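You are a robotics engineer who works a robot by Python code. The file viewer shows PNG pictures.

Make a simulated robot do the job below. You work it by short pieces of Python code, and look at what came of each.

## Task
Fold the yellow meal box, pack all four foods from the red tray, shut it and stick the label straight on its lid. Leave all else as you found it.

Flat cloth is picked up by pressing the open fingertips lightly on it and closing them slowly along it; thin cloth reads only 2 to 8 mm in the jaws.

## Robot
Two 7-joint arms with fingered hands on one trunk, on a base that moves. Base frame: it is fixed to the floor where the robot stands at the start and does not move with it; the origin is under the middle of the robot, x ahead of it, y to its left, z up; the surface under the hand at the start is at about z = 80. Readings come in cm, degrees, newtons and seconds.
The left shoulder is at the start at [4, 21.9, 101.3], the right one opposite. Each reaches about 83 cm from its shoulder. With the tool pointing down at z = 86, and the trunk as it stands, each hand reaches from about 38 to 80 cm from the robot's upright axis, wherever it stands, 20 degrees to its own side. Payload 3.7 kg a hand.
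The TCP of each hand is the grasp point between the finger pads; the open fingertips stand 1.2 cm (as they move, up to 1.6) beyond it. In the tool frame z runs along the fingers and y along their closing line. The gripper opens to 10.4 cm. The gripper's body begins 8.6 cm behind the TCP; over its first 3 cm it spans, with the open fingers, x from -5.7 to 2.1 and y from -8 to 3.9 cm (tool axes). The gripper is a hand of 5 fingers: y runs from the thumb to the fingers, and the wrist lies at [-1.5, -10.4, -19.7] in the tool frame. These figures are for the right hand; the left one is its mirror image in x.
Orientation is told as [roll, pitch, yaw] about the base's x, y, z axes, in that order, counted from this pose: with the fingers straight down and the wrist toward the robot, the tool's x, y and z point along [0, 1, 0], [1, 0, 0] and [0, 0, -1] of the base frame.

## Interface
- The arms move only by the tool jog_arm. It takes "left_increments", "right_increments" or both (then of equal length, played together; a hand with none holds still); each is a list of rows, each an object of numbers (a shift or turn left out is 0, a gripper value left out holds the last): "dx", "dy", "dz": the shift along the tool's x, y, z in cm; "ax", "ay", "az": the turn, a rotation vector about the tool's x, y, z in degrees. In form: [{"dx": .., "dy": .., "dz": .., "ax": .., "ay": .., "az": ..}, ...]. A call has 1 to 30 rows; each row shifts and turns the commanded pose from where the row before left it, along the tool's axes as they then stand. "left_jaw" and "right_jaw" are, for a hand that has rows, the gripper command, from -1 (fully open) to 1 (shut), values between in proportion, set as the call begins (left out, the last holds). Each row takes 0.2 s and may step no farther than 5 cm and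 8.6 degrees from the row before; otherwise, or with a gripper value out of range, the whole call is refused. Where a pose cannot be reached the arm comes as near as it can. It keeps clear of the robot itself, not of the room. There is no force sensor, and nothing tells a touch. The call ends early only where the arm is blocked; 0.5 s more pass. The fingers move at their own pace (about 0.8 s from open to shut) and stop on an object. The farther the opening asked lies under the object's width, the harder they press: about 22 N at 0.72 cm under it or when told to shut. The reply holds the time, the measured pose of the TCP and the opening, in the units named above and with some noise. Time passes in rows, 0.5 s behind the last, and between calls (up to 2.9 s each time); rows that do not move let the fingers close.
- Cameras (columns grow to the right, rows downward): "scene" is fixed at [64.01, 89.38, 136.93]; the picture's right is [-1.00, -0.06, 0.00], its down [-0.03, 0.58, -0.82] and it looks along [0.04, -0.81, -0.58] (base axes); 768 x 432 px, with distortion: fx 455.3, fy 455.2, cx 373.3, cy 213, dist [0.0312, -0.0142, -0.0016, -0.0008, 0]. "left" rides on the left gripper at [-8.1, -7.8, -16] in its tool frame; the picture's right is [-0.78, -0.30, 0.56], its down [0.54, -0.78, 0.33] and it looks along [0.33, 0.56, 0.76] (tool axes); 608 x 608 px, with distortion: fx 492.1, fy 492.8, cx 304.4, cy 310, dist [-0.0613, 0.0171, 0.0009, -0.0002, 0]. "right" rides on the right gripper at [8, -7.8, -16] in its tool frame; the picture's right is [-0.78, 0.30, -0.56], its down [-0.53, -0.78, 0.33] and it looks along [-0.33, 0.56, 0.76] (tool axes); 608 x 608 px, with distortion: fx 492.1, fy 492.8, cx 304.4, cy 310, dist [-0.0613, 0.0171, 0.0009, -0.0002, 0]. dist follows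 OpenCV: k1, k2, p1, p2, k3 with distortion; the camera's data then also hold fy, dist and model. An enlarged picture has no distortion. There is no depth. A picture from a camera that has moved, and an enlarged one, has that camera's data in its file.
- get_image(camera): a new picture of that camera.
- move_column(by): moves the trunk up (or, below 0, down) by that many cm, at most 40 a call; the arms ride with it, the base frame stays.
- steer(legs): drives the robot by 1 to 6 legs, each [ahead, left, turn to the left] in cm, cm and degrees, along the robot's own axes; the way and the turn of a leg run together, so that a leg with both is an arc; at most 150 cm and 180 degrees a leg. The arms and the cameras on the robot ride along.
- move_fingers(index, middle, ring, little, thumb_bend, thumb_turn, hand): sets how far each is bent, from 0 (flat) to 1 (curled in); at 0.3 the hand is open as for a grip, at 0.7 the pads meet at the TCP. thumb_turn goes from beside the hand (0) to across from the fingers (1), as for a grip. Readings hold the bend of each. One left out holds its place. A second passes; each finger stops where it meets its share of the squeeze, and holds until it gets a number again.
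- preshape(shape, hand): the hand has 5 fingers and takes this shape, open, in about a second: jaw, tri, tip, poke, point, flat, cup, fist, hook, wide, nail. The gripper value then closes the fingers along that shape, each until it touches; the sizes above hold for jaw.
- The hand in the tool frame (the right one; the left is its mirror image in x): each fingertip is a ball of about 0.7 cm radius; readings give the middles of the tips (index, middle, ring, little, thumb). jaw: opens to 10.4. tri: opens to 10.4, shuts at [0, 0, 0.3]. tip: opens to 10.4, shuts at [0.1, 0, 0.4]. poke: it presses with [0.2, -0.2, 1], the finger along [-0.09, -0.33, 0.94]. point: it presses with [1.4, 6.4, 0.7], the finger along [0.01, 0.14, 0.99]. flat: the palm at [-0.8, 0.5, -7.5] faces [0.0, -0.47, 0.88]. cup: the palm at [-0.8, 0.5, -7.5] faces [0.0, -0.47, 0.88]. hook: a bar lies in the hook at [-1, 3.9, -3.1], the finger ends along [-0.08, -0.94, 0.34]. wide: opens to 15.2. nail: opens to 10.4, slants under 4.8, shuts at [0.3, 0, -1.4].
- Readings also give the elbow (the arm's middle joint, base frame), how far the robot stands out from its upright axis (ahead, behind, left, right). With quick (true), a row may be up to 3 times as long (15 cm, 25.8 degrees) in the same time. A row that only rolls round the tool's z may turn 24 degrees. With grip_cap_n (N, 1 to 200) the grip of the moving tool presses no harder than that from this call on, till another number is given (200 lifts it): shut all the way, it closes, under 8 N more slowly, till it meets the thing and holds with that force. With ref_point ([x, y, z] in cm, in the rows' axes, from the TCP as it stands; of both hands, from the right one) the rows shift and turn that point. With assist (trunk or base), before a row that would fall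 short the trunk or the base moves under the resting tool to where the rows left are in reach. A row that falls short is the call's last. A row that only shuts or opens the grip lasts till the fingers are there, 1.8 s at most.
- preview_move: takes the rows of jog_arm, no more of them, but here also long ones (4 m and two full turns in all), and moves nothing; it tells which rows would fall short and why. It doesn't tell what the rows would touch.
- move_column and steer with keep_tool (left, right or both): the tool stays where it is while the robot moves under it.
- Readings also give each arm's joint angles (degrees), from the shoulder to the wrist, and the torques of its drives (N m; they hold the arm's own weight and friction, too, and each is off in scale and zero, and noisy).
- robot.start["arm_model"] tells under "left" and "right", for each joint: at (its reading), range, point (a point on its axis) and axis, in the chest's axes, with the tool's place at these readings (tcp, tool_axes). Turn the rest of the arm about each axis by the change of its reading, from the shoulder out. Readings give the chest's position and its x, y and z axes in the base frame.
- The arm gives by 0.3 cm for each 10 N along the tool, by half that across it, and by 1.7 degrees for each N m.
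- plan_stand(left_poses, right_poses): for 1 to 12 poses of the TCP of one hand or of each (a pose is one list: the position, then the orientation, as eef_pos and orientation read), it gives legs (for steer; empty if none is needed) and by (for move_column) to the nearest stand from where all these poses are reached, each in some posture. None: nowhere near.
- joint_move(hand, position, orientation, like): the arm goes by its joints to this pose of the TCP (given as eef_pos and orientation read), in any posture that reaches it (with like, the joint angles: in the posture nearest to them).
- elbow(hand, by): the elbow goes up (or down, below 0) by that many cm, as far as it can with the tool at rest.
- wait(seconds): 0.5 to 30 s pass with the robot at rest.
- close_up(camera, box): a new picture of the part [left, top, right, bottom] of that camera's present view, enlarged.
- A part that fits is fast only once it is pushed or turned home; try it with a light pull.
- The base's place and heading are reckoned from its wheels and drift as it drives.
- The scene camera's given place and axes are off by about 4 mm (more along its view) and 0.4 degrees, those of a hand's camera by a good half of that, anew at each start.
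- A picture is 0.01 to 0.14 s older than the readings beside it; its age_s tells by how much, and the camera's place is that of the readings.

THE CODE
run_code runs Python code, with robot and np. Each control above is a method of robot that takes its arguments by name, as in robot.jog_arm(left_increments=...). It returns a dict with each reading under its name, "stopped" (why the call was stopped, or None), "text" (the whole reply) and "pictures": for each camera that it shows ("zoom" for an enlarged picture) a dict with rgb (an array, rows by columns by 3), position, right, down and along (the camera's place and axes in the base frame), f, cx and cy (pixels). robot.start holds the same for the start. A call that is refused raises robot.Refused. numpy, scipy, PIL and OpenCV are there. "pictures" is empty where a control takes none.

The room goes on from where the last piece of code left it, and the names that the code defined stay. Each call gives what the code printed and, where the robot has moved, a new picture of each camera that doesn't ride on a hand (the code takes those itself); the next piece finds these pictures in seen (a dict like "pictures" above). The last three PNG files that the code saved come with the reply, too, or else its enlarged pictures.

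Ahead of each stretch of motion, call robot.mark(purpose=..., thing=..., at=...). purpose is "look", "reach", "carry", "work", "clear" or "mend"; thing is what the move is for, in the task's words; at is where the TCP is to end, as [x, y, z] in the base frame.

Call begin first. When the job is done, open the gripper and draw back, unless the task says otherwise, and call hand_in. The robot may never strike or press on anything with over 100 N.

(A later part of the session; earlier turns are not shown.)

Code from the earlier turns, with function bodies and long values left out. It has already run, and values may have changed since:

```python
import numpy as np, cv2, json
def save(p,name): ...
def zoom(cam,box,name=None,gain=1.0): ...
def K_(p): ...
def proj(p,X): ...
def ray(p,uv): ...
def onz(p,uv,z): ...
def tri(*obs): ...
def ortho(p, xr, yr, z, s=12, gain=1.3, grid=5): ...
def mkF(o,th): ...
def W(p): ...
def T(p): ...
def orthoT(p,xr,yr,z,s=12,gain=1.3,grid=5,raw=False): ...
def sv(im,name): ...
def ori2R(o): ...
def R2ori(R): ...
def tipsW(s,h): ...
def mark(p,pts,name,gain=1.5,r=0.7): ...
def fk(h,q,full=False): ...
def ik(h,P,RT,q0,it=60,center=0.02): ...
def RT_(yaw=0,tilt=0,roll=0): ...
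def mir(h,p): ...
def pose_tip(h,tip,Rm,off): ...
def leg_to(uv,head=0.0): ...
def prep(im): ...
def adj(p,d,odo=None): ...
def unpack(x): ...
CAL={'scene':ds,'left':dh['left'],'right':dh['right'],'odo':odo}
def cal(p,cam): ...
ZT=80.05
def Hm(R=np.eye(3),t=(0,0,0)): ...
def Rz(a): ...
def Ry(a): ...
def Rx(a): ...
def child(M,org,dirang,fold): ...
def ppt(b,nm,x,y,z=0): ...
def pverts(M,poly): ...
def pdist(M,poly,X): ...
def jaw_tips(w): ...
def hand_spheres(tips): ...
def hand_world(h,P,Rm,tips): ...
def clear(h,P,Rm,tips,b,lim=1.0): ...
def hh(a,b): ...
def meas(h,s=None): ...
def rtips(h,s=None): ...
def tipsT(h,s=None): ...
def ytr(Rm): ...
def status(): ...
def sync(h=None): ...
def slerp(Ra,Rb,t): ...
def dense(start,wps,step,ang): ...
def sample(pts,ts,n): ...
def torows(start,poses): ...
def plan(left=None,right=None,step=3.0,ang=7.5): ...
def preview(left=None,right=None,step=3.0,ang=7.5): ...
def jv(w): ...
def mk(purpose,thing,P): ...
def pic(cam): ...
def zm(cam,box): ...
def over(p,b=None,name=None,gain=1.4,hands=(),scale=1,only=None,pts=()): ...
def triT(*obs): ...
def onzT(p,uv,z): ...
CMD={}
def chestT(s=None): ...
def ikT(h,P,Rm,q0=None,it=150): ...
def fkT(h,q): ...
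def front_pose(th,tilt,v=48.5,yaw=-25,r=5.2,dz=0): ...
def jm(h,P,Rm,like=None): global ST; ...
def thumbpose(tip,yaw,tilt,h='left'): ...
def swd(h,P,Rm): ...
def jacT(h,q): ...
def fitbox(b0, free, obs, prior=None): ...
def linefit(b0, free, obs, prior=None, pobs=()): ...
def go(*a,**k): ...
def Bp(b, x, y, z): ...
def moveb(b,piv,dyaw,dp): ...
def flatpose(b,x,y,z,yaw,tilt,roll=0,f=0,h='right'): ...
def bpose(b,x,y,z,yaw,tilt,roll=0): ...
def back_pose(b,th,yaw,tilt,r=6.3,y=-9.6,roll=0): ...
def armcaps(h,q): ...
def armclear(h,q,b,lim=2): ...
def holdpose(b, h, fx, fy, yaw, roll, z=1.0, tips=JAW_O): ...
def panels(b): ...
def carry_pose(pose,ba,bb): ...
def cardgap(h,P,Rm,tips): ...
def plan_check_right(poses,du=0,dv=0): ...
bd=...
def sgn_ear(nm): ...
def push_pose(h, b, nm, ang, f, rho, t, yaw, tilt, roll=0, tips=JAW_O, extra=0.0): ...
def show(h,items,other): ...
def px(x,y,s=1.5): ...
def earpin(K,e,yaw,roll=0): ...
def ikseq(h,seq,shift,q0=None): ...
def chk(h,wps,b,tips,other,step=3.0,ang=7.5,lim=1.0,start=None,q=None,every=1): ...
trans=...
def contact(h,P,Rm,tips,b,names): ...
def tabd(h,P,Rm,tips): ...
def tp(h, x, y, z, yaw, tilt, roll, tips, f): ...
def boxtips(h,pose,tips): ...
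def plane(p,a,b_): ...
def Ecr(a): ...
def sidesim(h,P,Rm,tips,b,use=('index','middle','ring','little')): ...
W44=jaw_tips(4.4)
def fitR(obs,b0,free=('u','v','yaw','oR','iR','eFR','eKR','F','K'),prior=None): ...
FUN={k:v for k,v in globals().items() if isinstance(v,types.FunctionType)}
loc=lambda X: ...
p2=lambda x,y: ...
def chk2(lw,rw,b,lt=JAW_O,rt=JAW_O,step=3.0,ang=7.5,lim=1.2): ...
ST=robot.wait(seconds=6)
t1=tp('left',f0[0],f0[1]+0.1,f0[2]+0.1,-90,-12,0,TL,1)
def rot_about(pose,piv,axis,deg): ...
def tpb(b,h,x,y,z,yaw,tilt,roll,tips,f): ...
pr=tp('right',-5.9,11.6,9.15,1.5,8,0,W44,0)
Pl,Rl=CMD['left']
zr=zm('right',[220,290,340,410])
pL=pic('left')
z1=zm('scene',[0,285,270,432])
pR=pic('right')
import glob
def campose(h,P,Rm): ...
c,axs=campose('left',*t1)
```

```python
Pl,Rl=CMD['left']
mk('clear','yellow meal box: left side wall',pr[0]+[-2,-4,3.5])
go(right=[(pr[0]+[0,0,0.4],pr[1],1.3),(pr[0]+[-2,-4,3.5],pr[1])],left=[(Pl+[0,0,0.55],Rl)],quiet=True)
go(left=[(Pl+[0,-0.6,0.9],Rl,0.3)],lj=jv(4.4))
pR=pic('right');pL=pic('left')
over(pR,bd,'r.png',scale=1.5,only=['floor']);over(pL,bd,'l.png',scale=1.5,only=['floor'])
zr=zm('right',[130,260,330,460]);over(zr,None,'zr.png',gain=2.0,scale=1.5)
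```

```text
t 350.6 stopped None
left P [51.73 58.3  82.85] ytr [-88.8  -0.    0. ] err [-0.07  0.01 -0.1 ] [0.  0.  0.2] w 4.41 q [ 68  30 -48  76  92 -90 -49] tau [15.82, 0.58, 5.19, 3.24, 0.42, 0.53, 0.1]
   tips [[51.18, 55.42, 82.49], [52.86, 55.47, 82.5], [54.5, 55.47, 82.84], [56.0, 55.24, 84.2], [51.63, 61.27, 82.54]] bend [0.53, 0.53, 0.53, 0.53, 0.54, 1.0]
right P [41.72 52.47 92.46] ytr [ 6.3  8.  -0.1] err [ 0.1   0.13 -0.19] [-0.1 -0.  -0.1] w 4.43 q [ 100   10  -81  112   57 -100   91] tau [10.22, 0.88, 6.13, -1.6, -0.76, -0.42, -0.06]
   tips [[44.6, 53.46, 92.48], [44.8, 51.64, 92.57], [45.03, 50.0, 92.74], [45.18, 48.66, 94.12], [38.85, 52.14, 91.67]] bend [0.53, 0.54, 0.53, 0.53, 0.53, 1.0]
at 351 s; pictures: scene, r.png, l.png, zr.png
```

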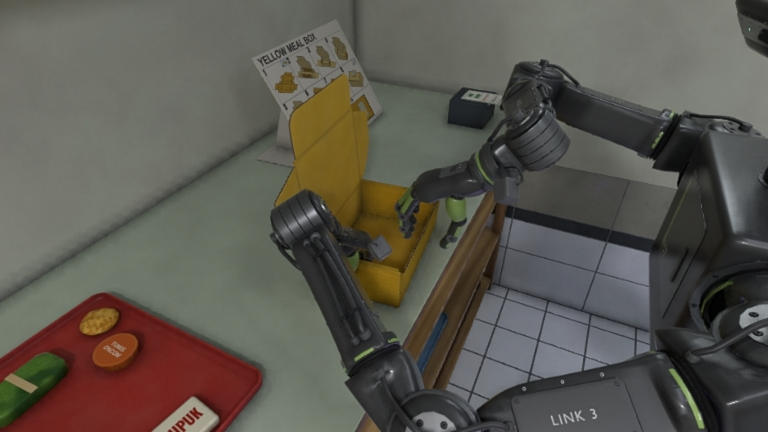

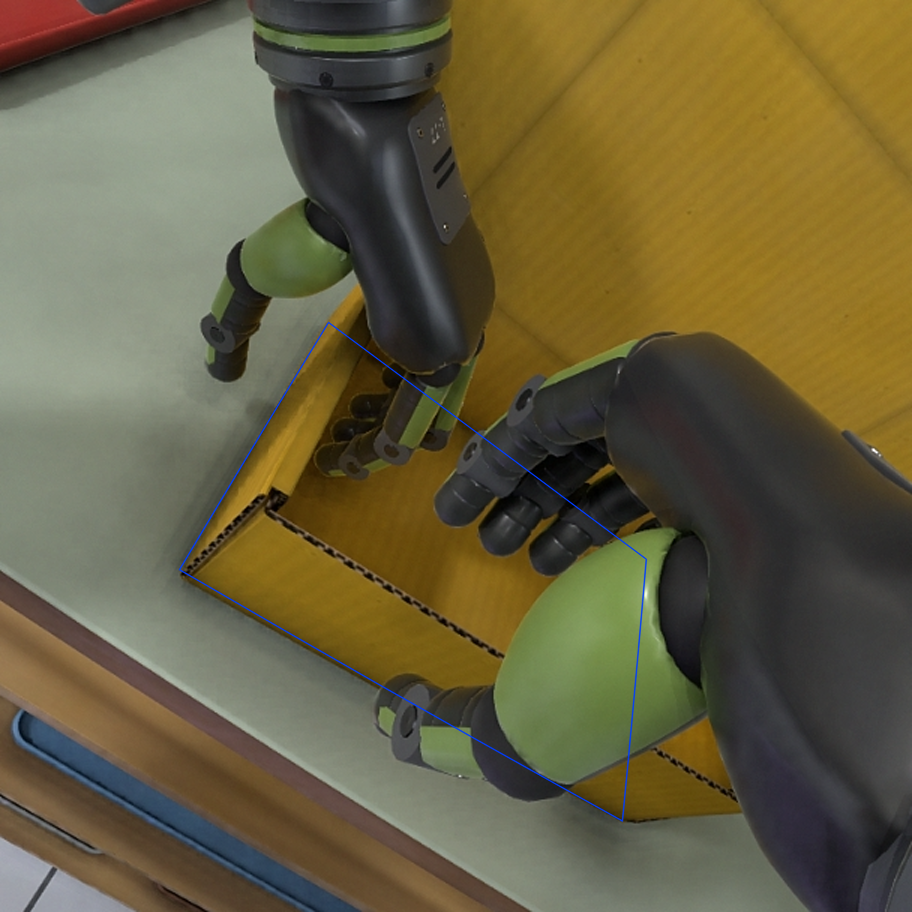

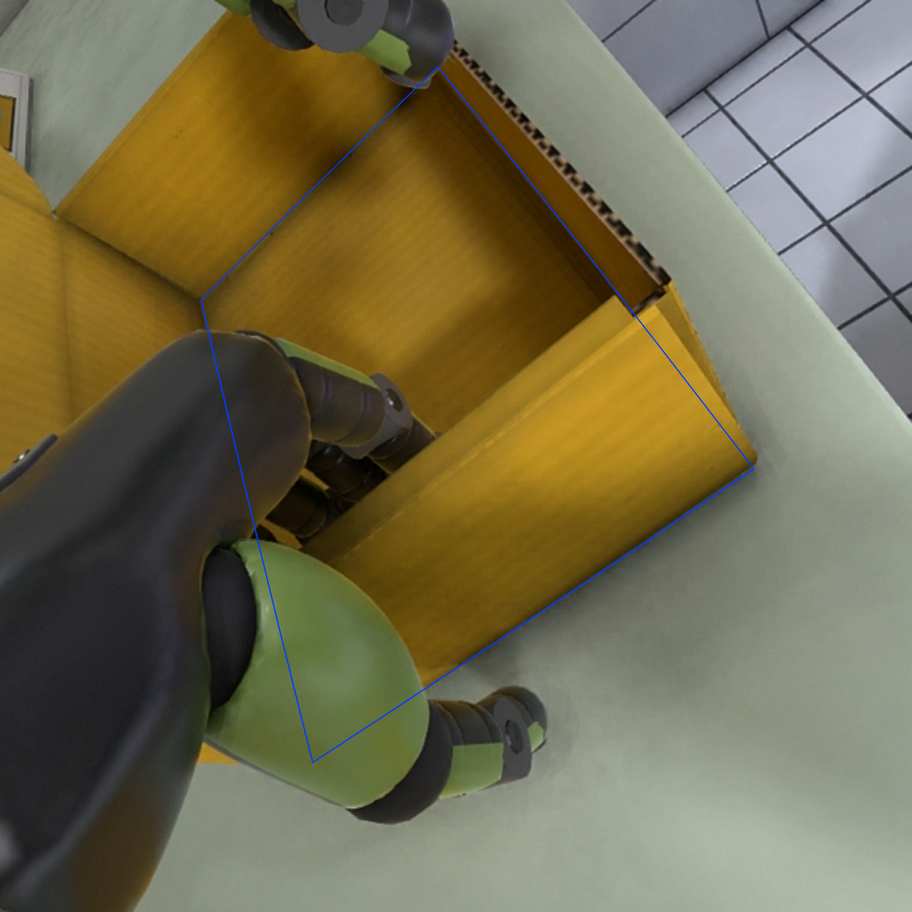

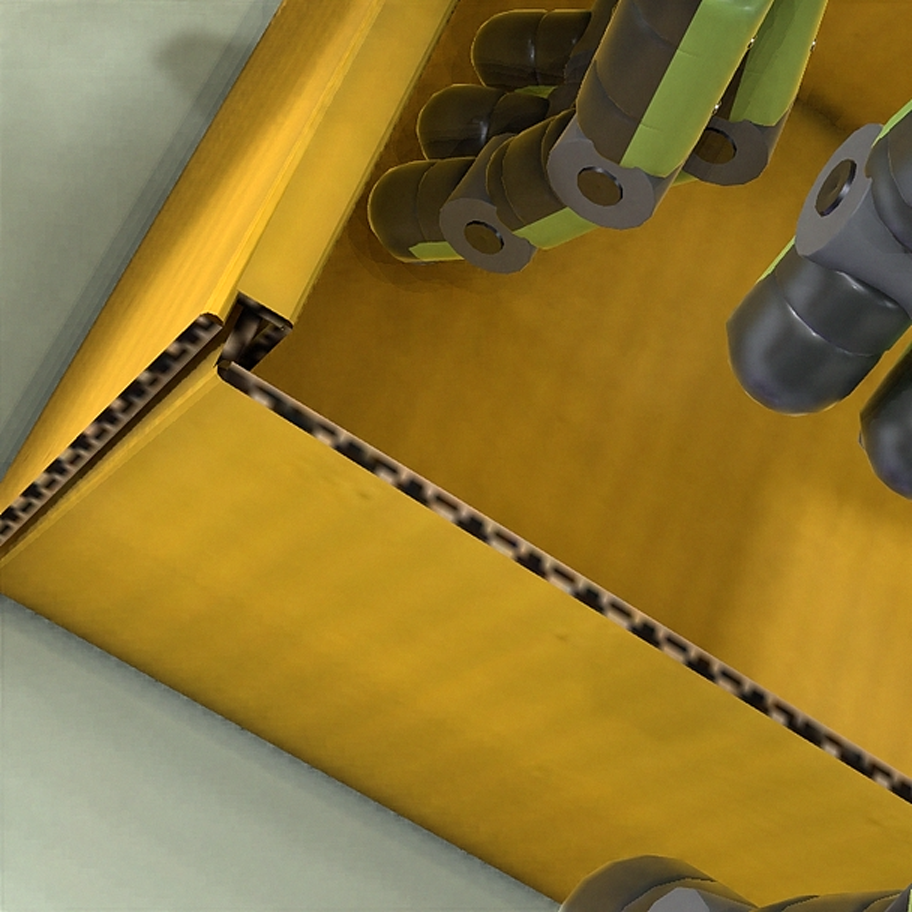

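```python
Pl,Rl=CMD['left']
lway=[(Pl+[0,0,7.8],Rl),(np.array([51.5,63,94.]),RT_(-65,2)),(np.array([54,72,98.]),RT_(-25,5)),(np.array([58,75,99.]),RT_(0,8))]
rway=[(np.array([40,40,95.]),RT_(8,6)),(np.array([37,22,97.]),RT_(15,4)),(np.array([30,3,97.]),RT_(22,2))]
chk2(lway,rway,bd,lt=W44,rt=W44,step=4,lim=2)
S=plan(lway,rway,4);txt=robot.preview_move(**{h+'_increments':torows(CMD[h],S[h]) for h in S})['text'];print(txt)
print(leg_to((9.8,62)))
```

```text
0 [-0.5 12.2  6.9] 50.8 0.0 {'eFL': ('index_tip', 1.9), 'oL': ('thumb_m', 1.9), 'iL': ('index_tip', 1.5)} | [-11.9   3.6  13.3] 0.0 {} 5.8
1 [-0.5 12.2 10.7] 51.3 0.0 {} | [-12.7   0.1  14. ] 0.0 {} 8.5
2 [-0.4 13.7 11.7] 50.1 0.0 {} | [-13.4  -3.4  14.6] 0.0 {} 12.9
3 [-0.4 15.1 12.7] 48.9 0.0 {} | [-14.3  -7.   15.2] 0.0 {} 17.6
4 [-0.4 16.6 13.7] 47.8 0.0 {} | [-15.2 -10.5  15.6] 0.0 {} 22.5
5 [ 0.1 18.2 14.5] 47.0 0.0 {'dL': ('little_p', 1.8)} | [-16.1 -14.   16. ] 0.0 {} 27.6
6 [ 0.7 19.8 15.3] 46.4 0.0 {'dL': ('little_p', 1.1)} | [-17.  -17.5  16.4] 0.0 {} 31.6
7 [ 1.3 21.4 16. ] 45.9 0.0 {} | [-17.9 -21.1  16.8] 0.0 {} 35.7
8 [ 1.9 23.  16.8] 45.5 0.0 {} | [-19.2 -24.5  17. ] 0.0 {} 39.8
9 [ 2.5 24.6 17.5] 45.3 0.0 {} | [-20.7 -27.8  17. ] 0.0 {} 44.0
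10 [ 3.4 25.9 18.1] 45.2 0.0 {} | [-22.3 -31.1  17. ] 0.0 {} 48.1
11 [ 4.6 26.7 18.4] 45.3 0.0 {} | [-23.8 -34.4  17. ] 0.0 {} 51.9
12 [ 5.9 27.5 18.6] 45.6 0.0 {} | [-25.4 -37.7  17. ] 0.0 {} 56.0
13 [ 7.1 28.3 19. ] 46.0 0.0 {} | [-26.9 -41.   17. ] 0.0 {} 59.7
every row is in reach
left fingertips at the last pose, as now bent (base frame): [[85.3, 44.4, 99.0], [85.9, 46.0, 99.0], [86.5, 47.4, 99.4], [87.2, 48.8, 100.7], [80.1, 47.2, 98.3]]
right fingertips at the last pose, as now bent (base frame): [[31.7, -8.5, 96.6], [31.7, -10.2, 96.7], [31.7, -11.9, 96.9], [31.9, -13.3, 98.2], [25.8, -8.9, 96.5]]
[10.909791665162672, 16.311332992506664, 0.1999999999999993]
at 351 s; pictures: scene
```

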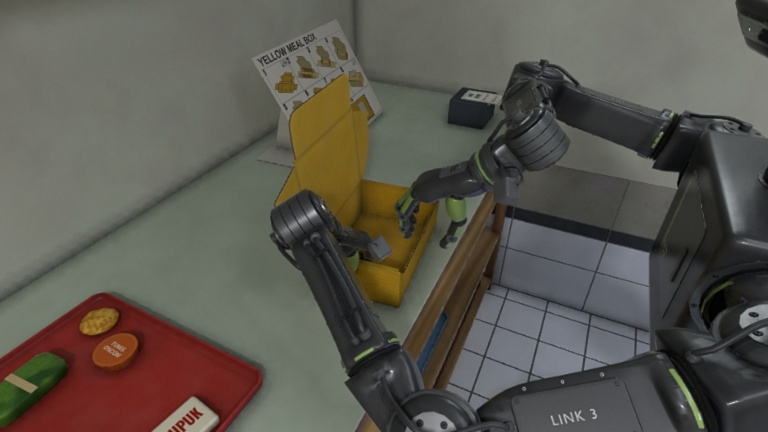

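```python
import inspect
print(bd); print(ST); print(CAL)
status()
p=pic('scene')
from PIL import Image
Image.fromarray(p['rgb']).resize((1536,864),Image.LANCZOS).save('/tmp/s.png')
print(list(FUN.keys()))
```

```text
{'u': 53.31577717685716, 'v': 46.21355481418786, 'yaw': 4.92661465758087, 'z': 80.14999999999999, 'pitch': 0, 'roll': 0, 'F': 86.08522669668764, 'K': 90, 'L': -4.024452103866474, 'T': 2, 'eFL': 90, 'eFR': 90, 'eKL': 90, 'eKR': 90, 'dL': 0.45289074392425444, 'dR': -0.19194061003703583, 'oL': 90, 'oR': 90, 'iL': 180, 'iR': 180, 'rock': 0}
{'stopped': None, 'text': "clock: 350.6\nleft_eef_pos: [70.51, 33.21, 82.85]\nleft_orientation: [0.0, 0.0, -112.0]\nleft_gripper_width: 4.41\nleft_shape: jaw\nleft_bend: [0.53, 0.53, 0.53, 0.53, 0.54, 1.0]\nleft_fingertips: [[-0.61, 2.87, 0.36], [1.08, 2.85, 0.35], [2.71, 2.89, 0.01], [4.21, 3.15, -1.35], [-0.03, -2.97, 0.31]]\nleft_joint angles: [68.3, 29.8, -47.9, 76.5, 91.8, -90.1, -48.9]\nleft_joint torques: [15.82, 0.58, 5.19, 3.24, 0.42, 0.53, 0.1]\nleft_elbow: [59.3, 64.21, 92.09]\nright_eef_pos: [59.02, 31.79, 92.46]\nright_orientation: [-0.1, -8.0, -16.9]\nright_gripper_width: 4.43\nright_shape: jaw\nright_bend: [0.53, 0.54, 0.53, 0.53, 0.53, 1.0]\nright_fingertips: [[0.67, 2.94, 0.39], [-1.16, 2.95, 0.31], [-2.82, 3.02, 0.15], [-4.17, 3.22, -1.22], [-0.01, -2.97, 0.38]]\nright_joint angles: [99.8, 9.5, -80.9, 111.6, 57.4, -99.6, 90.6]\nright_joint torques: [10.22, 0.88, 6.13, -1.6, -0.76, -0.42, -0.06]\nright_elbow: [39.11, 6.03, 107.25]\nleft joints allow a turn about the tool's z of: [70.0, -90.0]\ntrunk travel left (down, up): [-25.1, 22.0]\nrobot x, y, heading: [16.96, 42.46, -23.4]\nstands out: [59.8, 41.8, 44.4, 31.3]\nchest position: [16.95, 42.78, 101.29]\nchest axes: [[0.9192, -0.3939, -0.0021], [0.3939,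 0.9192, -0.001], [0.0024, 0.0001, 1.0]]", 'clock': 350.6, 'left_eef_pos': [70.51, 33.21, 82.85], 'left_orientation': [0.0, 0.0, -112.0], 'left_gripper_width': 4.41, 'left_shape': 'jaw', 'left_bend': [0.53, 0.53, 0.53, 0.53, 0.54, 1.0], 'left_fingertips': [[-0.61, 2.87, 0.36], [1.08, 2.85, 0.35], [2.71, 2.89, 0.01], [4.21, 3.15, -1.35], [-0.03, -2.97, 0.31]], 'left_joint angles': [68.3, 29.8, -47.9, 76.5, 91.8, -90.1, -48.9], 'left_joint torques': [15.82, 0.58, 5.19, 3.24, 0.42, 0.53, 0.1], 'left_elbow': [59.3, 64.21, 92.09], 'right_eef_pos': [59.02, 31.79, 92.46], 'right_orientation': [-0.1, -8.0, -16.9], 'right_gripper_width': 4.43, 'right_shape': 'jaw', 'right_bend': [0.53, 0.54, 0.53, 0.53, 0.53, 1.0], 'right_fingertips': [[0.67, 2.94, 0.39], [-1.16, 2.95, 0.31], [-2.82, 3.02, 0.15], [-4.17, 3.22, -1.22], [-0.01, -2.97, 0.38]], 'right_joint angles': [99.8, 9.5, -80.9, 111.6, 57.4, -99.6, 90.6], 'right_joint torques': [10.22, 0.88, 6.13, -1.6, -0.76, -0.42, -0.06], 'right_elbow': [39.11, 6.03, 107.25], "left joints allow a turn about the tool's z of": [70.0, -90.0], 'trunk travel left (down, up)': [-25.1, 22.0], 'robot x, y, heading': [16.96, 42.46, -23.4], 'stands out': [59.8, 41.8, 44.4, 31.3], 'chest position': [16.95, 42.78, 101.29], 'chest axes': [[0.9192, -0.3939, -0.0021], [0.3939, 0.9192, -0.001], [0.0024, 0.0001, 1.0]], 'pictures': {}}
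{'scene': array([-0.12, -0.01, -0.15, -0.24,  0.15, -0.33]), 'left': array([ 0.07, -0.03,  0.14,  0.09, -0.21,  0.04]), 'right': array([-0.03,  0.02, -0.55,  0.04,  0.23,  0.05]), 'odo': array([-0.08, -0.56, -0.08])}
t 350.6 stopped None
left P [51.73 58.3  82.85] ytr [-88.8  -0.    0. ] err [-0.07  0.01 -0.1 ] [0.  0.  0.2] w 4.41 q [ 68  30 -48  76  92 -90 -49] tau [15.82, 0.58, 5.19, 3.24, 0.42, 0.53, 0.1]
   tips [[51.18, 55.42, 82.49], [52.86, 55.47, 82.5], [54.5, 55.47, 82.84], [56.0, 55.24, 84.2], [51.63, 61.27, 82.54]] bend [0.53, 0.53, 0.53, 0.53, 0.54, 1.0]
right P [41.72 52.47 92.46] ytr [ 6.3  8.  -0.1] err [ 0.1   0.13 -0.19] [-0.1 -0.  -0.1] w 4.43 q [ 100   10  -81  112   57 -100   91] tau [10.22, 0.88, 6.13, -1.6, -0.76, -0.42, -0.06]
   tips [[44.6, 53.46, 92.48], [44.8, 51.64, 92.57], [45.03, 50.0, 92.74], [45.18, 48.66, 94.12], [38.85, 52.14, 91.67]] bend [0.53, 0.54, 0.53, 0.53, 0.53, 1.0]
['save', 'zoom', 'K_', 'Rc', 'proj', 'ray', 'onz', 'tri', 'ortho', 'mkF', 'W', 'T', 'orthoT', 'sv', 'ori2R', 'R2ori', 'tipsW', 'mark', 'fk', 'ik', 'RT_', 'mir', 'pose_tip', 'leg_to', 'prep', 'tp', 'least_squares', 'adj', 'unpack', 'cal', 'Hm', 'Rz', 'Ry', 'Rx', 'child', 'panels', 'ppt', 'pverts', 'pdist', 'jaw_tips', 'hand_spheres', 'hand_world', 'clear', 'hh', 'meas', 'rtips', 'tipsT', 'ytr', 'status', 'sync', 'slerp', 'dense', 'sample', 'torows', 'plan', 'preview', 'go', 'jv', 'mk', 'pic', 'zm', 'over', 'triT', 'onzT', 'chestT', 'ikT', 'fkT', 'front_pose', 'jm', 'thumbpose', 'swd', 'jacT', 'fitbox', 'linefit', '_go', 'Bp', 'moveb', 'flatpose', 'bpose', 'back_pose', 'armcaps', 'armclear', 'holdpose', '_pan', 'carry_pose', 'cardgap', '_ch', 'plan_check_right', 'sgn_ear', 'push_pose', 'show', 'px', 'earpin', 'ikseq', 'chk', 'contact', 'tabd', 'boxtips', 'plane', 'Ecr',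 'sidesim', 'fitR']
at 351 s; pictures: s.png
```

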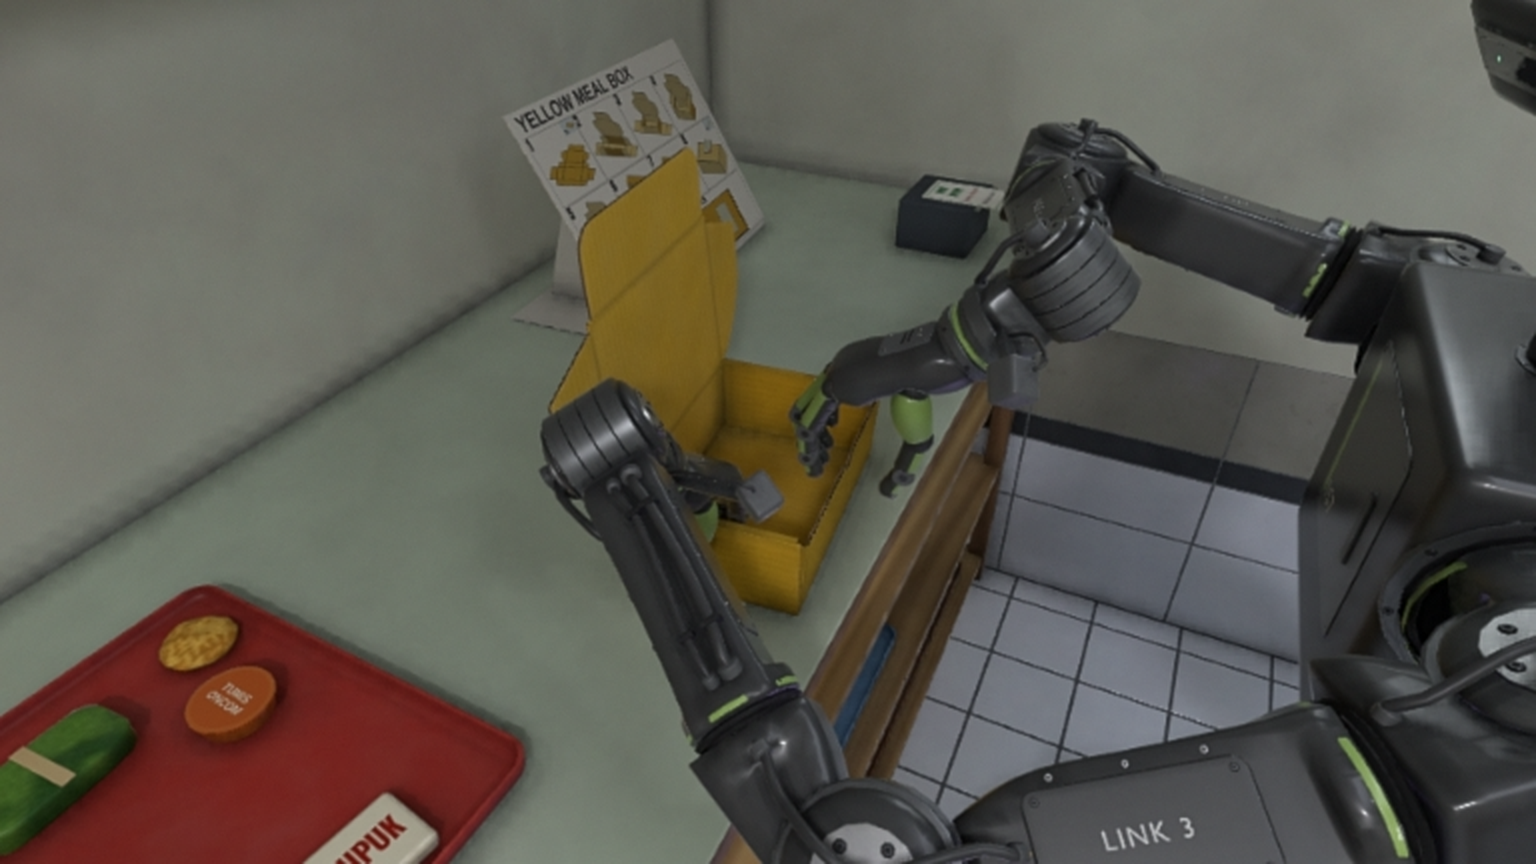

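```python
Pl,Rl=CMD['left']
lway=[(Pl+np.array([0,0,7.8]),Rl),(np.array([49.8,63,94.]),RT_(-65,2)),(np.array([52,72,98.]),RT_(-25,5)),(np.array([58,75,99.]),RT_(0,8))]
rway=[(np.array([40,40,95.]),RT_(8,6)),(np.array([37,22,97.]),RT_(15,4)),(np.array([30,3,97.]),RT_(22,2))]
chk2(lway,rway,bd,W44,W44,step=4,lim=2.5)
print(preview(lway,rway,step=4))
print(leg_to((9.8,62)))
```

```text
0 [-0.5 12.2  6.9] 50.8 0.0 {'eFL': ('index_tip', 1.9), 'eKL': ('middle_tip', 2.1), 'oL': ('thumb_m', 1.9), 'iL': ('index_tip', 1.5)} | [-11.9   3.6  13.3] 0.0 {} 5.8
1 [-0.5 12.2 10.7] 51.3 0.0 {'iL': ('index_tip', 2.4)} | [-12.7   0.1  14. ] 0.0 {} 8.4
2 [-1.  13.7 11.7] 49.6 0.0 {} | [-13.4  -3.4  14.6] 0.0 {} 12.7
3 [-1.5 15.2 12.7] 47.9 0.0 {} | [-14.3  -7.   15.2] 0.0 {} 17.2
4 [-2.  16.7 13.7] 46.2 0.0 {} | [-15.2 -10.5  15.6] 0.0 {} 21.9
5 [-1.6 18.3 14.5] 45.4 0.0 {} | [-16.1 -14.   16. ] 0.0 {} 27.0
6 [-1.1 19.9 15.3] 44.7 0.0 {} | [-17.  -17.5  16.4] 0.0 {} 31.0
7 [-0.5 21.6 16. ] 44.2 0.0 {} | [-17.9 -21.1  16.8] 0.0 {} 35.1
8 [ 0.  23.2 16.8] 43.8 0.0 {} | [-19.2 -24.5  17. ] 0.0 {} 39.2
9 [ 0.6 24.8 17.5] 43.5 0.0 {} | [-20.7 -27.8  17. ] 0.0 {} 43.3
10 [ 1.6 26.1 18.1] 43.6 0.0 {} | [-22.3 -31.1  17. ] 0.0 {} 47.4
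11 [ 3.5 26.8 18.4] 44.2 0.0 {} | [-23.8 -34.4  17. ] 0.0 {} 51.5
12 [ 5.3 27.6 18.6] 45.0 0.0 {} | [-25.4 -37.7  17. ] 0.0 {} 55.7
13 [ 7.1 28.3 19. ] 46.0 0.0 {} | [-26.9 -41.   17. ] 0.0 {} 59.7
rows 14 every row is in reach
left fingertips at the last pose, as now bent (base frame): [[85.3, 44.4, 99.0], [86.0, 46.0, 99.0], [86.5, 47.4, 99.4], [87.2, 48.8, 100.7], [80.1, 47.2, 98.3]]
right fingertips at the last pose, as now bent (base frame): [[31.7, -8.5, 96.6], [31.7, -10.2, 96.7], [31.7, -11.9, 96.9], [31.9, -13.3, 98.2], [25.8, -8.9, 96.5]]
None
[10.909791665162672, 16.311332992506664, 0.1999999999999993]
at 351 s; pictures: scene
```

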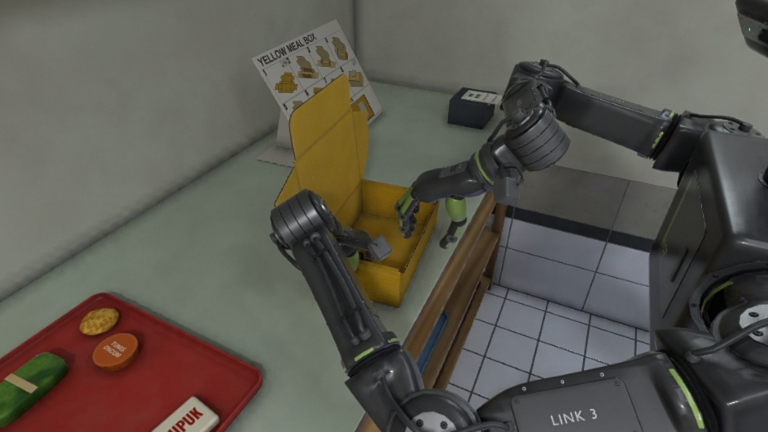

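```python
mk('clear','yellow meal box',lway[-1][0])
go(left=lway,right=rway,step=4,quiet=True)
status()
leg=leg_to((9.8,62))
mk('reach','leaf packet',np.array([69,91.3,99.]))
r=robot.steer(legs=[leg]); ST=r; sync(); status()
print(ST['robot x, y, heading'], T(list(ST['robot x, y, heading'][:2])+[0]), ST['stands out'])
```

```text
t 354.5 stopped None
left P [58.   74.91 99.06] ytr [-0.2  7.9  0. ] err [ 0.   -0.09  0.06] [ 0.   0.1 -0.2] w 4.38 q [ 82  46 -46  90  56 -90  30] tau [13.84, 0.8, 5.74, 1.77, -0.55, 0.85, -0.01]
   tips [[60.89, 74.29, 99.1], [60.88, 75.98, 99.11], [60.87, 77.61, 99.45], [60.95, 79.11, 100.83], [55.1, 74.89, 98.34]] bend [0.53, 0.53, 0.53, 0.53, 0.54, 1.0]
right P [30.07  3.   96.99] ytr [21.6  2.   0. ] err [ 0.07 -0.   -0.01] [ 0.   0.  -0.4] w 4.43 q [ 97 106 -64 117 109 -81  -6] tau [0.88, -2.19, 5.35, -1.62, -0.09, 0.47, -0.03]
   tips [[32.57, 4.71, 96.7], [33.25, 3.01, 96.78], [33.92, 1.49, 96.95], [34.56, 0.29, 98.32], [27.33, 1.9, 96.51]] bend [0.53, 0.54, 0.53, 0.53, 0.53, 1.0]
t 356.5 stopped None
left P [69.09 91.57 98.83] ytr [0.4 8.  0.1] err [0. 0. 0.] [0. 0. 0.] w 4.38 q [ 82  46 -46  90  56 -90  30] tau [14.01, 0.76, 5.8, 1.94, -0.47, 0.74, 0.09]
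   tips [[71.99, 90.98, 98.87], [71.96, 92.67, 98.88], [71.94, 94.3, 99.23], [71.99, 95.8, 100.61], [66.19, 91.52, 98.11]] bend [0.53, 0.53, 0.53, 0.53, 0.54, 1.0]
right P [41.32 19.57 96.97] ytr [21.8  2.   0. ] err [0. 0. 0.] [0. 0. 0.] w 4.43 q [ 97 106 -64 117 109 -81  -6] tau [1.3, -1.85, 5.22, -1.69, -0.11, 0.41, -0.06]
   tips [[43.81, 21.29, 96.68], [44.5, 19.59, 96.76], [45.18, 18.08, 96.93], [45.82, 16.88, 98.3], [38.58, 18.46, 96.49]] bend [0.53, 0.54, 0.53, 0.53, 0.53, 1.0]
[33.57, 53.32, -23.3] [ 9.85 62.23  0.  ] [65.5, 41.9, 51.6, 59.1]
at 357 s; pictures: scene
```

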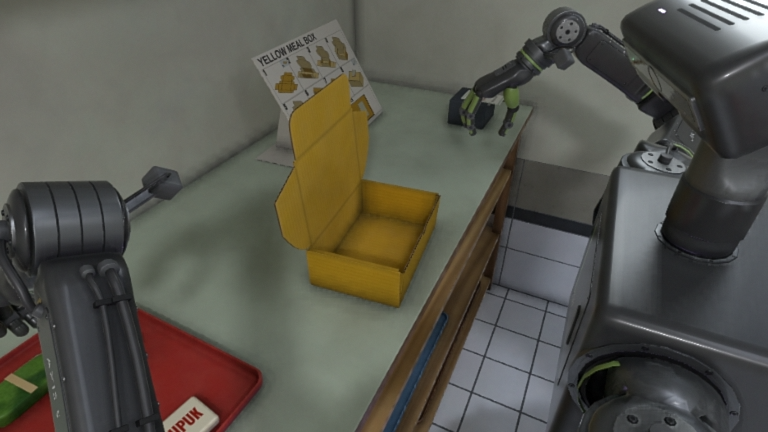

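```python
pl=pic('left'); pr=pic('right'); ps=pic('scene')
over(pl,None,'/tmp/l.png',scale=1.5)
over(pr,bd,'/tmp/r.png',scale=1.5)
z=zm('scene',[250,60,460,320]); over(z,bd,'/tmp/z.png',scale=1)
print(z['rgb'].shape)
```

```text
(435, 768, 3)
at 357 s; pictures: l.png, r.png, z.png
```

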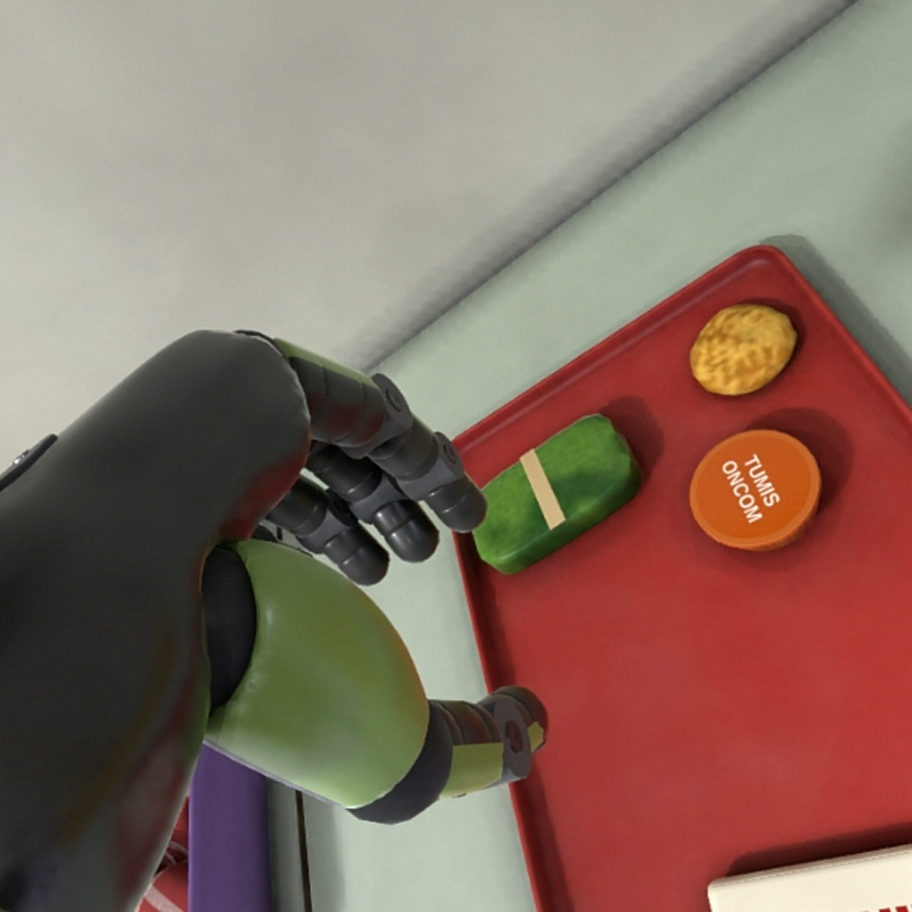

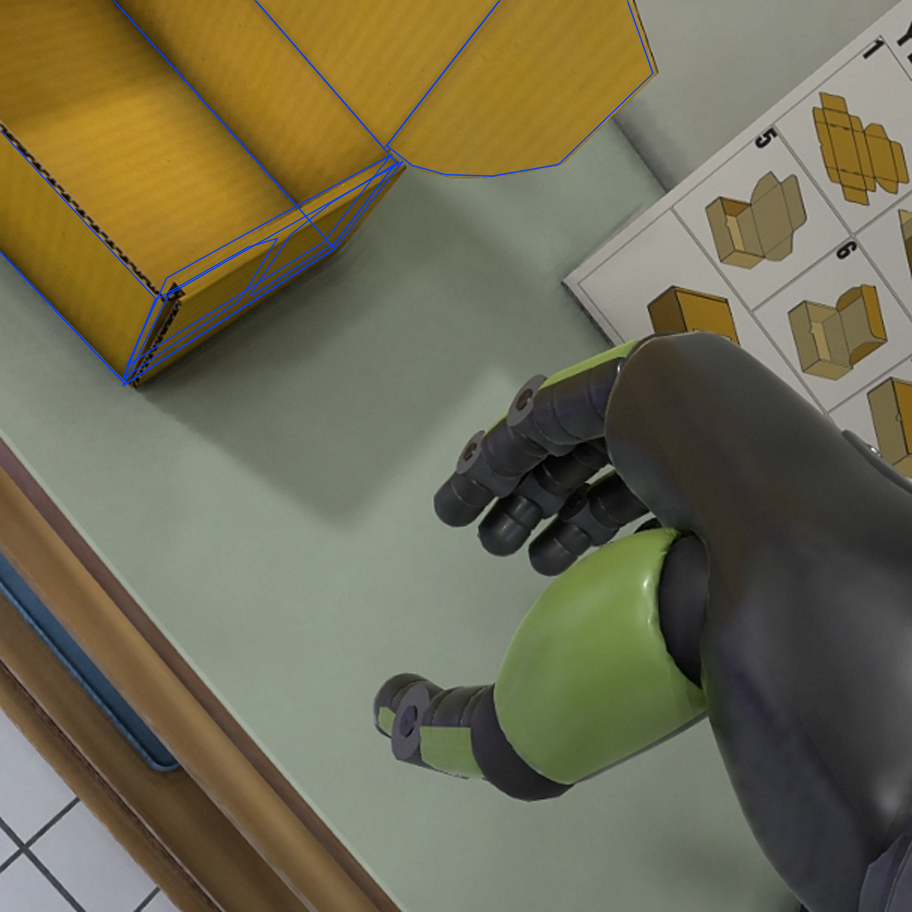

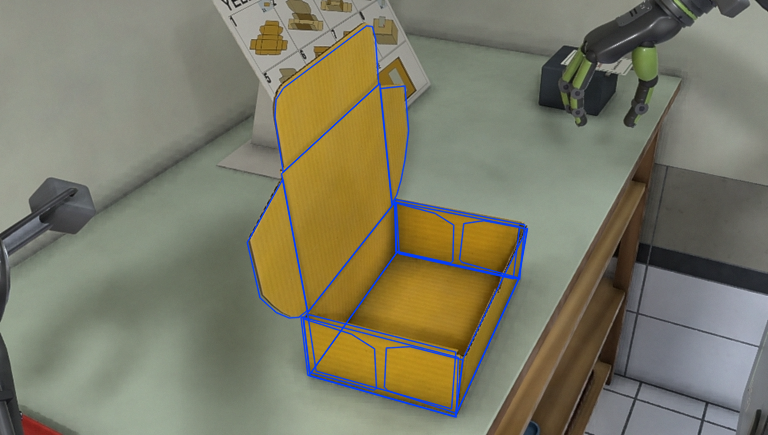

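```python
pS0=p
print('fritter',triT((pS0,px(198,643,2)),(pl,px(743,349))))
print('cup',triT((pS0,px(231,697,2)),(pl,px(755,490))))
print('band a',triT((pS0,px(17,750,2)),(pl,px(528,454))))
print('band b',triT((pS0,px(66,780,2)),(pl,px(556,524))))
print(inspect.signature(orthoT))
zl=zm('left',[290,180,570,400]); over(zl,None,'/tmp/zl.png',scale=1.5)
from PIL import Image
Image.fromarray(pS0['rgb'][280:432,0:280]).resize((1400,760),Image.LANCZOS).save('/tmp/s.png')
```

```text
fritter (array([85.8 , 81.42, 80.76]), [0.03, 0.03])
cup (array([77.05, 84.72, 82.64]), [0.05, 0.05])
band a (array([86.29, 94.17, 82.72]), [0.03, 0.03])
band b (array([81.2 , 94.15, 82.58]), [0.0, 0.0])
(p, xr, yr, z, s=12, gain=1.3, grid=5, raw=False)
at 357 s; pictures: zl.png, s.png
```

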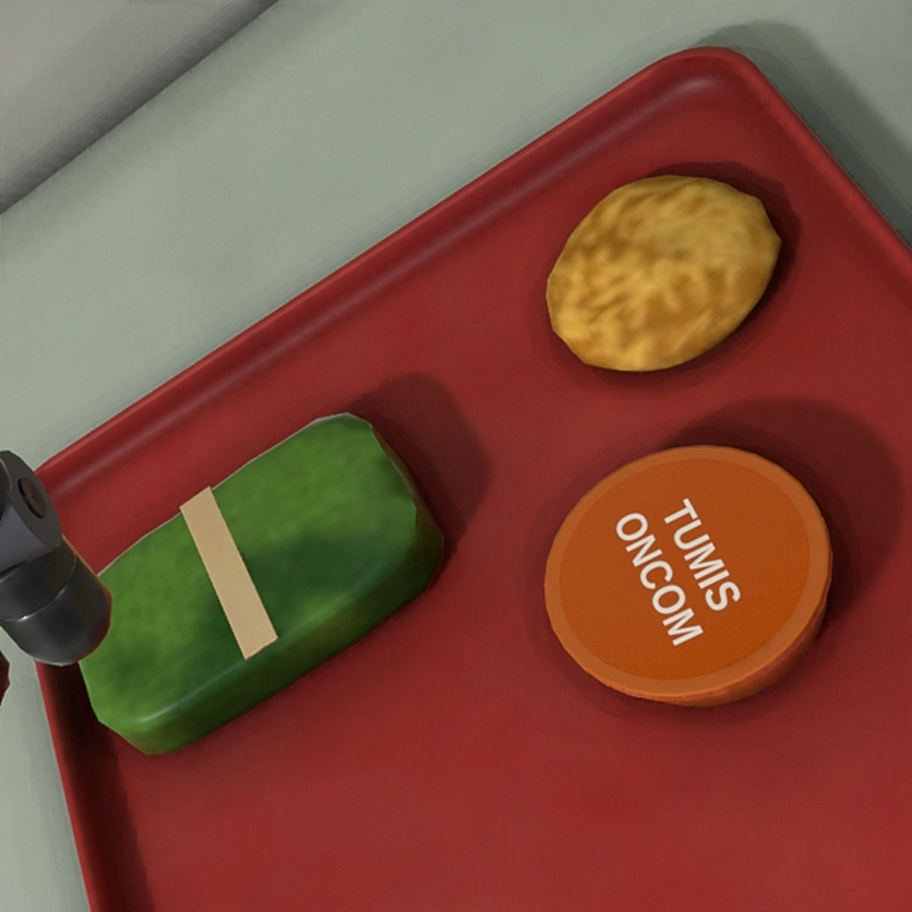

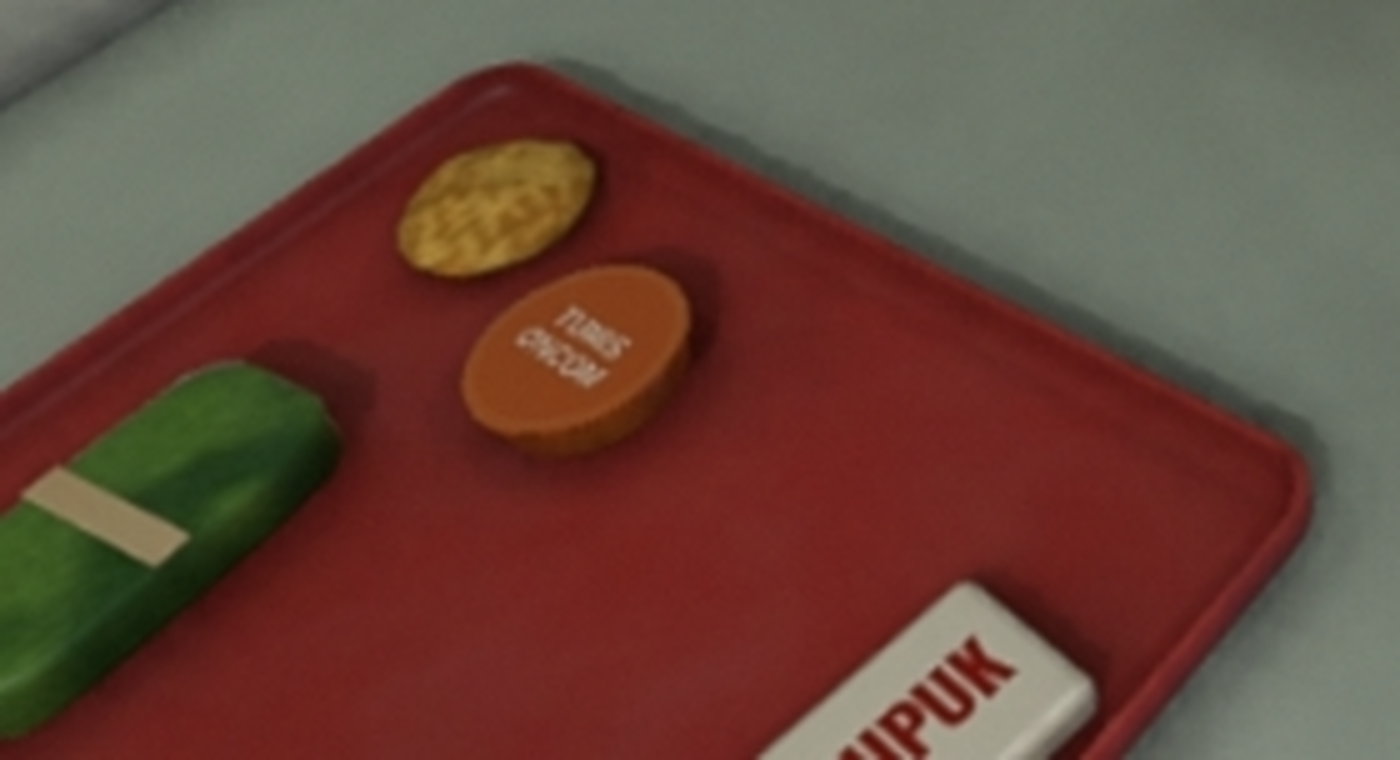

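```python
def S5(x,y): return (x/5,280+y/5)
for z in (82.0,82.6,83.2):
    print('ker z',z,[onzT(pl,px(*a),z).round(1).tolist() for a in [(709,884),(911,848)]],[onzT(pS0,S5(*a),z).round(1).tolist() for a in [(968,578),(1097,684),(758,758)]])
for z in (83,83.5,84,84.5):
    print('leaf z',z,[onzT(zl,px(*a),z).round(1).tolist()[:2] for a in [(196,497),(261,648),(345,412),(418,495),(148,722),(78,660)]],[onzT(pS0,S5(*a),z).round(1).tolist()[:2] for a in [(42,482),(172,551)]])
    print('cup',[onzT(zl,px(*a),z).round(1).tolist()[:2] for a in [(688,572),(545,585),(831,560),(712,446),(665,699)]],onzT(pS0,S5(577,350),z).round(1))
for z in (81,81.5,82):
    print('fr',z,[onzT(zl,px(*a),z).round(1).tolist()[:2] for a in [(662,272),(546,295),(780,243),(672,175),(640,371)]],onzT(pS0,S5(497,207),z).round(1))
print('leaf bottom',[onzT(zl,px(*a),80.4).round(1).tolist()[:2] for a in [(160,755),(300,680),(435,590)]])
print('tray corner',triT((zl,px(722,47)),(pS0,S5(527,62))))
print('rim far',[onzT(zl,px(*a),82).round(1).tolist()[:2] for a in [(40,467),(300,300),(660,65)]],[onzT(pS0,S5(*a),82).round(1).tolist()[:2] for a in [(0,392),(460,80)]])
print('rim right',[onzT(zl,px(*a),82).round(1).tolist()[:2] for a in [(770,80),(911,262)]],[onzT(pS0,S5(*a),82).round(1).tolist()[:2] for a in [(570,75),(1280,445)]])
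print('rim left',[onzT(pl,px(*a),82).round(1).tolist()[:2] for a in [(455,545),(535,905)]])
print('rim near',[onzT(pS0,S5(*a),82).round(1).tolist()[:2] for a in [(1310,500),(1115,758)]])
```

```text
ker z 82.0 [[63.5, 93.8, 82.0], [62.3, 86.5, 82.0]] [[61.7, 85.4, 82.0], [56.5, 86.2, 82.0], [62.7, 91.3, 82.0]]
ker z 82.6 [[63.4, 93.6, 82.6], [62.2, 86.5, 82.6]] [[61.3, 85.6, 82.6], [56.1, 86.4, 82.6], [62.3, 91.5, 82.6]]
ker z 83.2 [[63.3, 93.4, 83.2], [62.1, 86.4, 83.2]] [[60.9, 85.8, 83.2], [55.8, 86.6, 83.2], [61.9, 91.7, 83.2]]
leaf z 83 [[86.1, 94.1], [80.8, 93.9], [85.7, 89.5], [82.2, 88.8], [80.7, 97.4], [83.6, 98.8]] [[85.7, 94.4], [80.5, 94.2]]
cup [[76.8, 84.6], [78.3, 87.3], [75.5, 82.2], [79.2, 82.8], [74.6, 86.3]] [76.5 85.1 83. ]
leaf z 83.5 [[85.6, 93.9], [80.5, 93.8], [85.3, 89.4], [81.9, 88.8], [80.3, 97.2], [83.2, 98.6]] [[85.2, 94.5], [80.0, 94.3]]
cup [[76.5, 84.6], [78.0, 87.2], [75.2, 82.3], [78.9, 82.8], [74.3, 86.3]] [76.  85.3 83.5]
leaf z 84 [[85.2, 93.7], [80.1, 93.6], [84.8, 89.3], [81.5, 88.7], [80.0, 97.0], [82.8, 98.3]] [[84.6, 94.6], [79.4, 94.4]]
cup [[76.3, 84.6], [77.7, 87.2], [75.0, 82.3], [78.5, 82.8], [74.1, 86.2]] [75.5 85.5 84. ]
leaf z 84.5 [[84.8, 93.6], [79.8, 93.4], [84.4, 89.2], [81.1, 88.6], [79.6, 96.7], [82.4, 98.1]] [[84.0, 94.7], [78.9, 94.6]]
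cup [[76.0, 84.6], [77.4, 87.1], [74.7, 82.3], [78.2, 82.9], [73.8, 86.2]] [75.  85.7 84.5]
fr 81 [[85.6, 81.4], [87.0, 83.9], [84.4, 79.0], [88.0, 79.8], [83.4, 83.1]] [85.5 81.5 81. ]
fr 81.5 [[85.2, 81.4], [86.6, 83.9], [84.0, 79.0], [87.6, 79.9], [83.0, 83.1]] [84.9 81.7 81.5]
fr 82 [[84.8, 81.5], [86.1, 83.9], [83.6, 79.1], [87.2, 80.0], [82.6, 83.1]] [84.4 82.  82. ]
leaf bottom [[81.4, 98.6], [81.2, 94.1], [81.4, 90.0]]
tray corner (array([89.8 , 77.07, 81.67]), [0.25, 0.25])
rim far [[91.4, 98.7], [91.0, 89.4], [90.5, 78.5]] [[91.0, 92.8], [90.3, 78.7]]
rim right [[88.0, 76.9], [81.3, 77.4]] [[87.3, 77.0], [56.8, 78.4]]
rim left [[84.1, 100.7], [65.0, 101.4]]
rim near [[54.9, 79.5], [54.7, 87.5]]
at 357 s; pictures: none, as the robot has not moved
```

```python
Pg=np.array([82.3,93.4,89.0]); Rg=RT_(1,8)
print(swd('left',Pg,Rg), swd('left',np.array([83.5,93.4,81.9]),Rg))
preview(left=[(Pg,Rg),(np.array([83.6,93.4,81.9]),Rg)])
mk('reach','leaf packet',np.array([83.5,93.4,81.9]))
go(left=[(np.array([78,92.8,94.5]),Rg),(Pg,Rg)],lj=jv(8.0),step=3.5,quiet=True); status()
pl2=pic('left'); over(pl2,None,'/tmp/l.png',scale=1.5)
```

```text
57.0 57.9
rows 8 every row is in reach
left fingertips at the last pose, as now bent (base frame): [[116.0, 51.2, 82.0], [116.6, 52.8, 82.0], [117.2, 54.3, 82.4], [117.8, 55.7, 83.7], [110.8, 54.0, 81.3]]
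t 358.1 stopped None
left P [82.21 93.29 89.05] ytr [0.8 7.7 0.1] err [-0.09 -0.11  0.05] [ 0.1  0.3 -0.2] w 8.01 q [ 80  30 -49  51  50 -67  13] tau [17.59, 1.15, 4.12, 3.9, -0.33, 0.94, 0.11]
   tips [[86.91, 92.66, 89.28], [86.92, 94.5, 89.29], [86.84, 96.1, 89.68], [86.73, 97.49, 91.21], [77.51, 93.25, 88.1]] bend [0.39, 0.4, 0.39, 0.39, 0.39, 0.99]
right P [41.29 19.45 96.98] ytr [21.8  2.   0. ] err [-0.03 -0.12  0.01] [0. 0. 0.] w 4.43 q [ 97 106 -64 117 109 -81  -6] tau [1.38, -2.06, 5.37, -1.83, -0.01, 0.4, -0.08]
   tips [[43.78, 21.17, 96.69], [44.47, 19.47, 96.77], [45.14, 17.95, 96.94], [45.78, 16.75, 98.31], [38.55, 18.34, 96.5]] bend [0.53, 0.54, 0.53, 0.53, 0.53, 1.0]
at 358 s; pictures: scene, l.png
```

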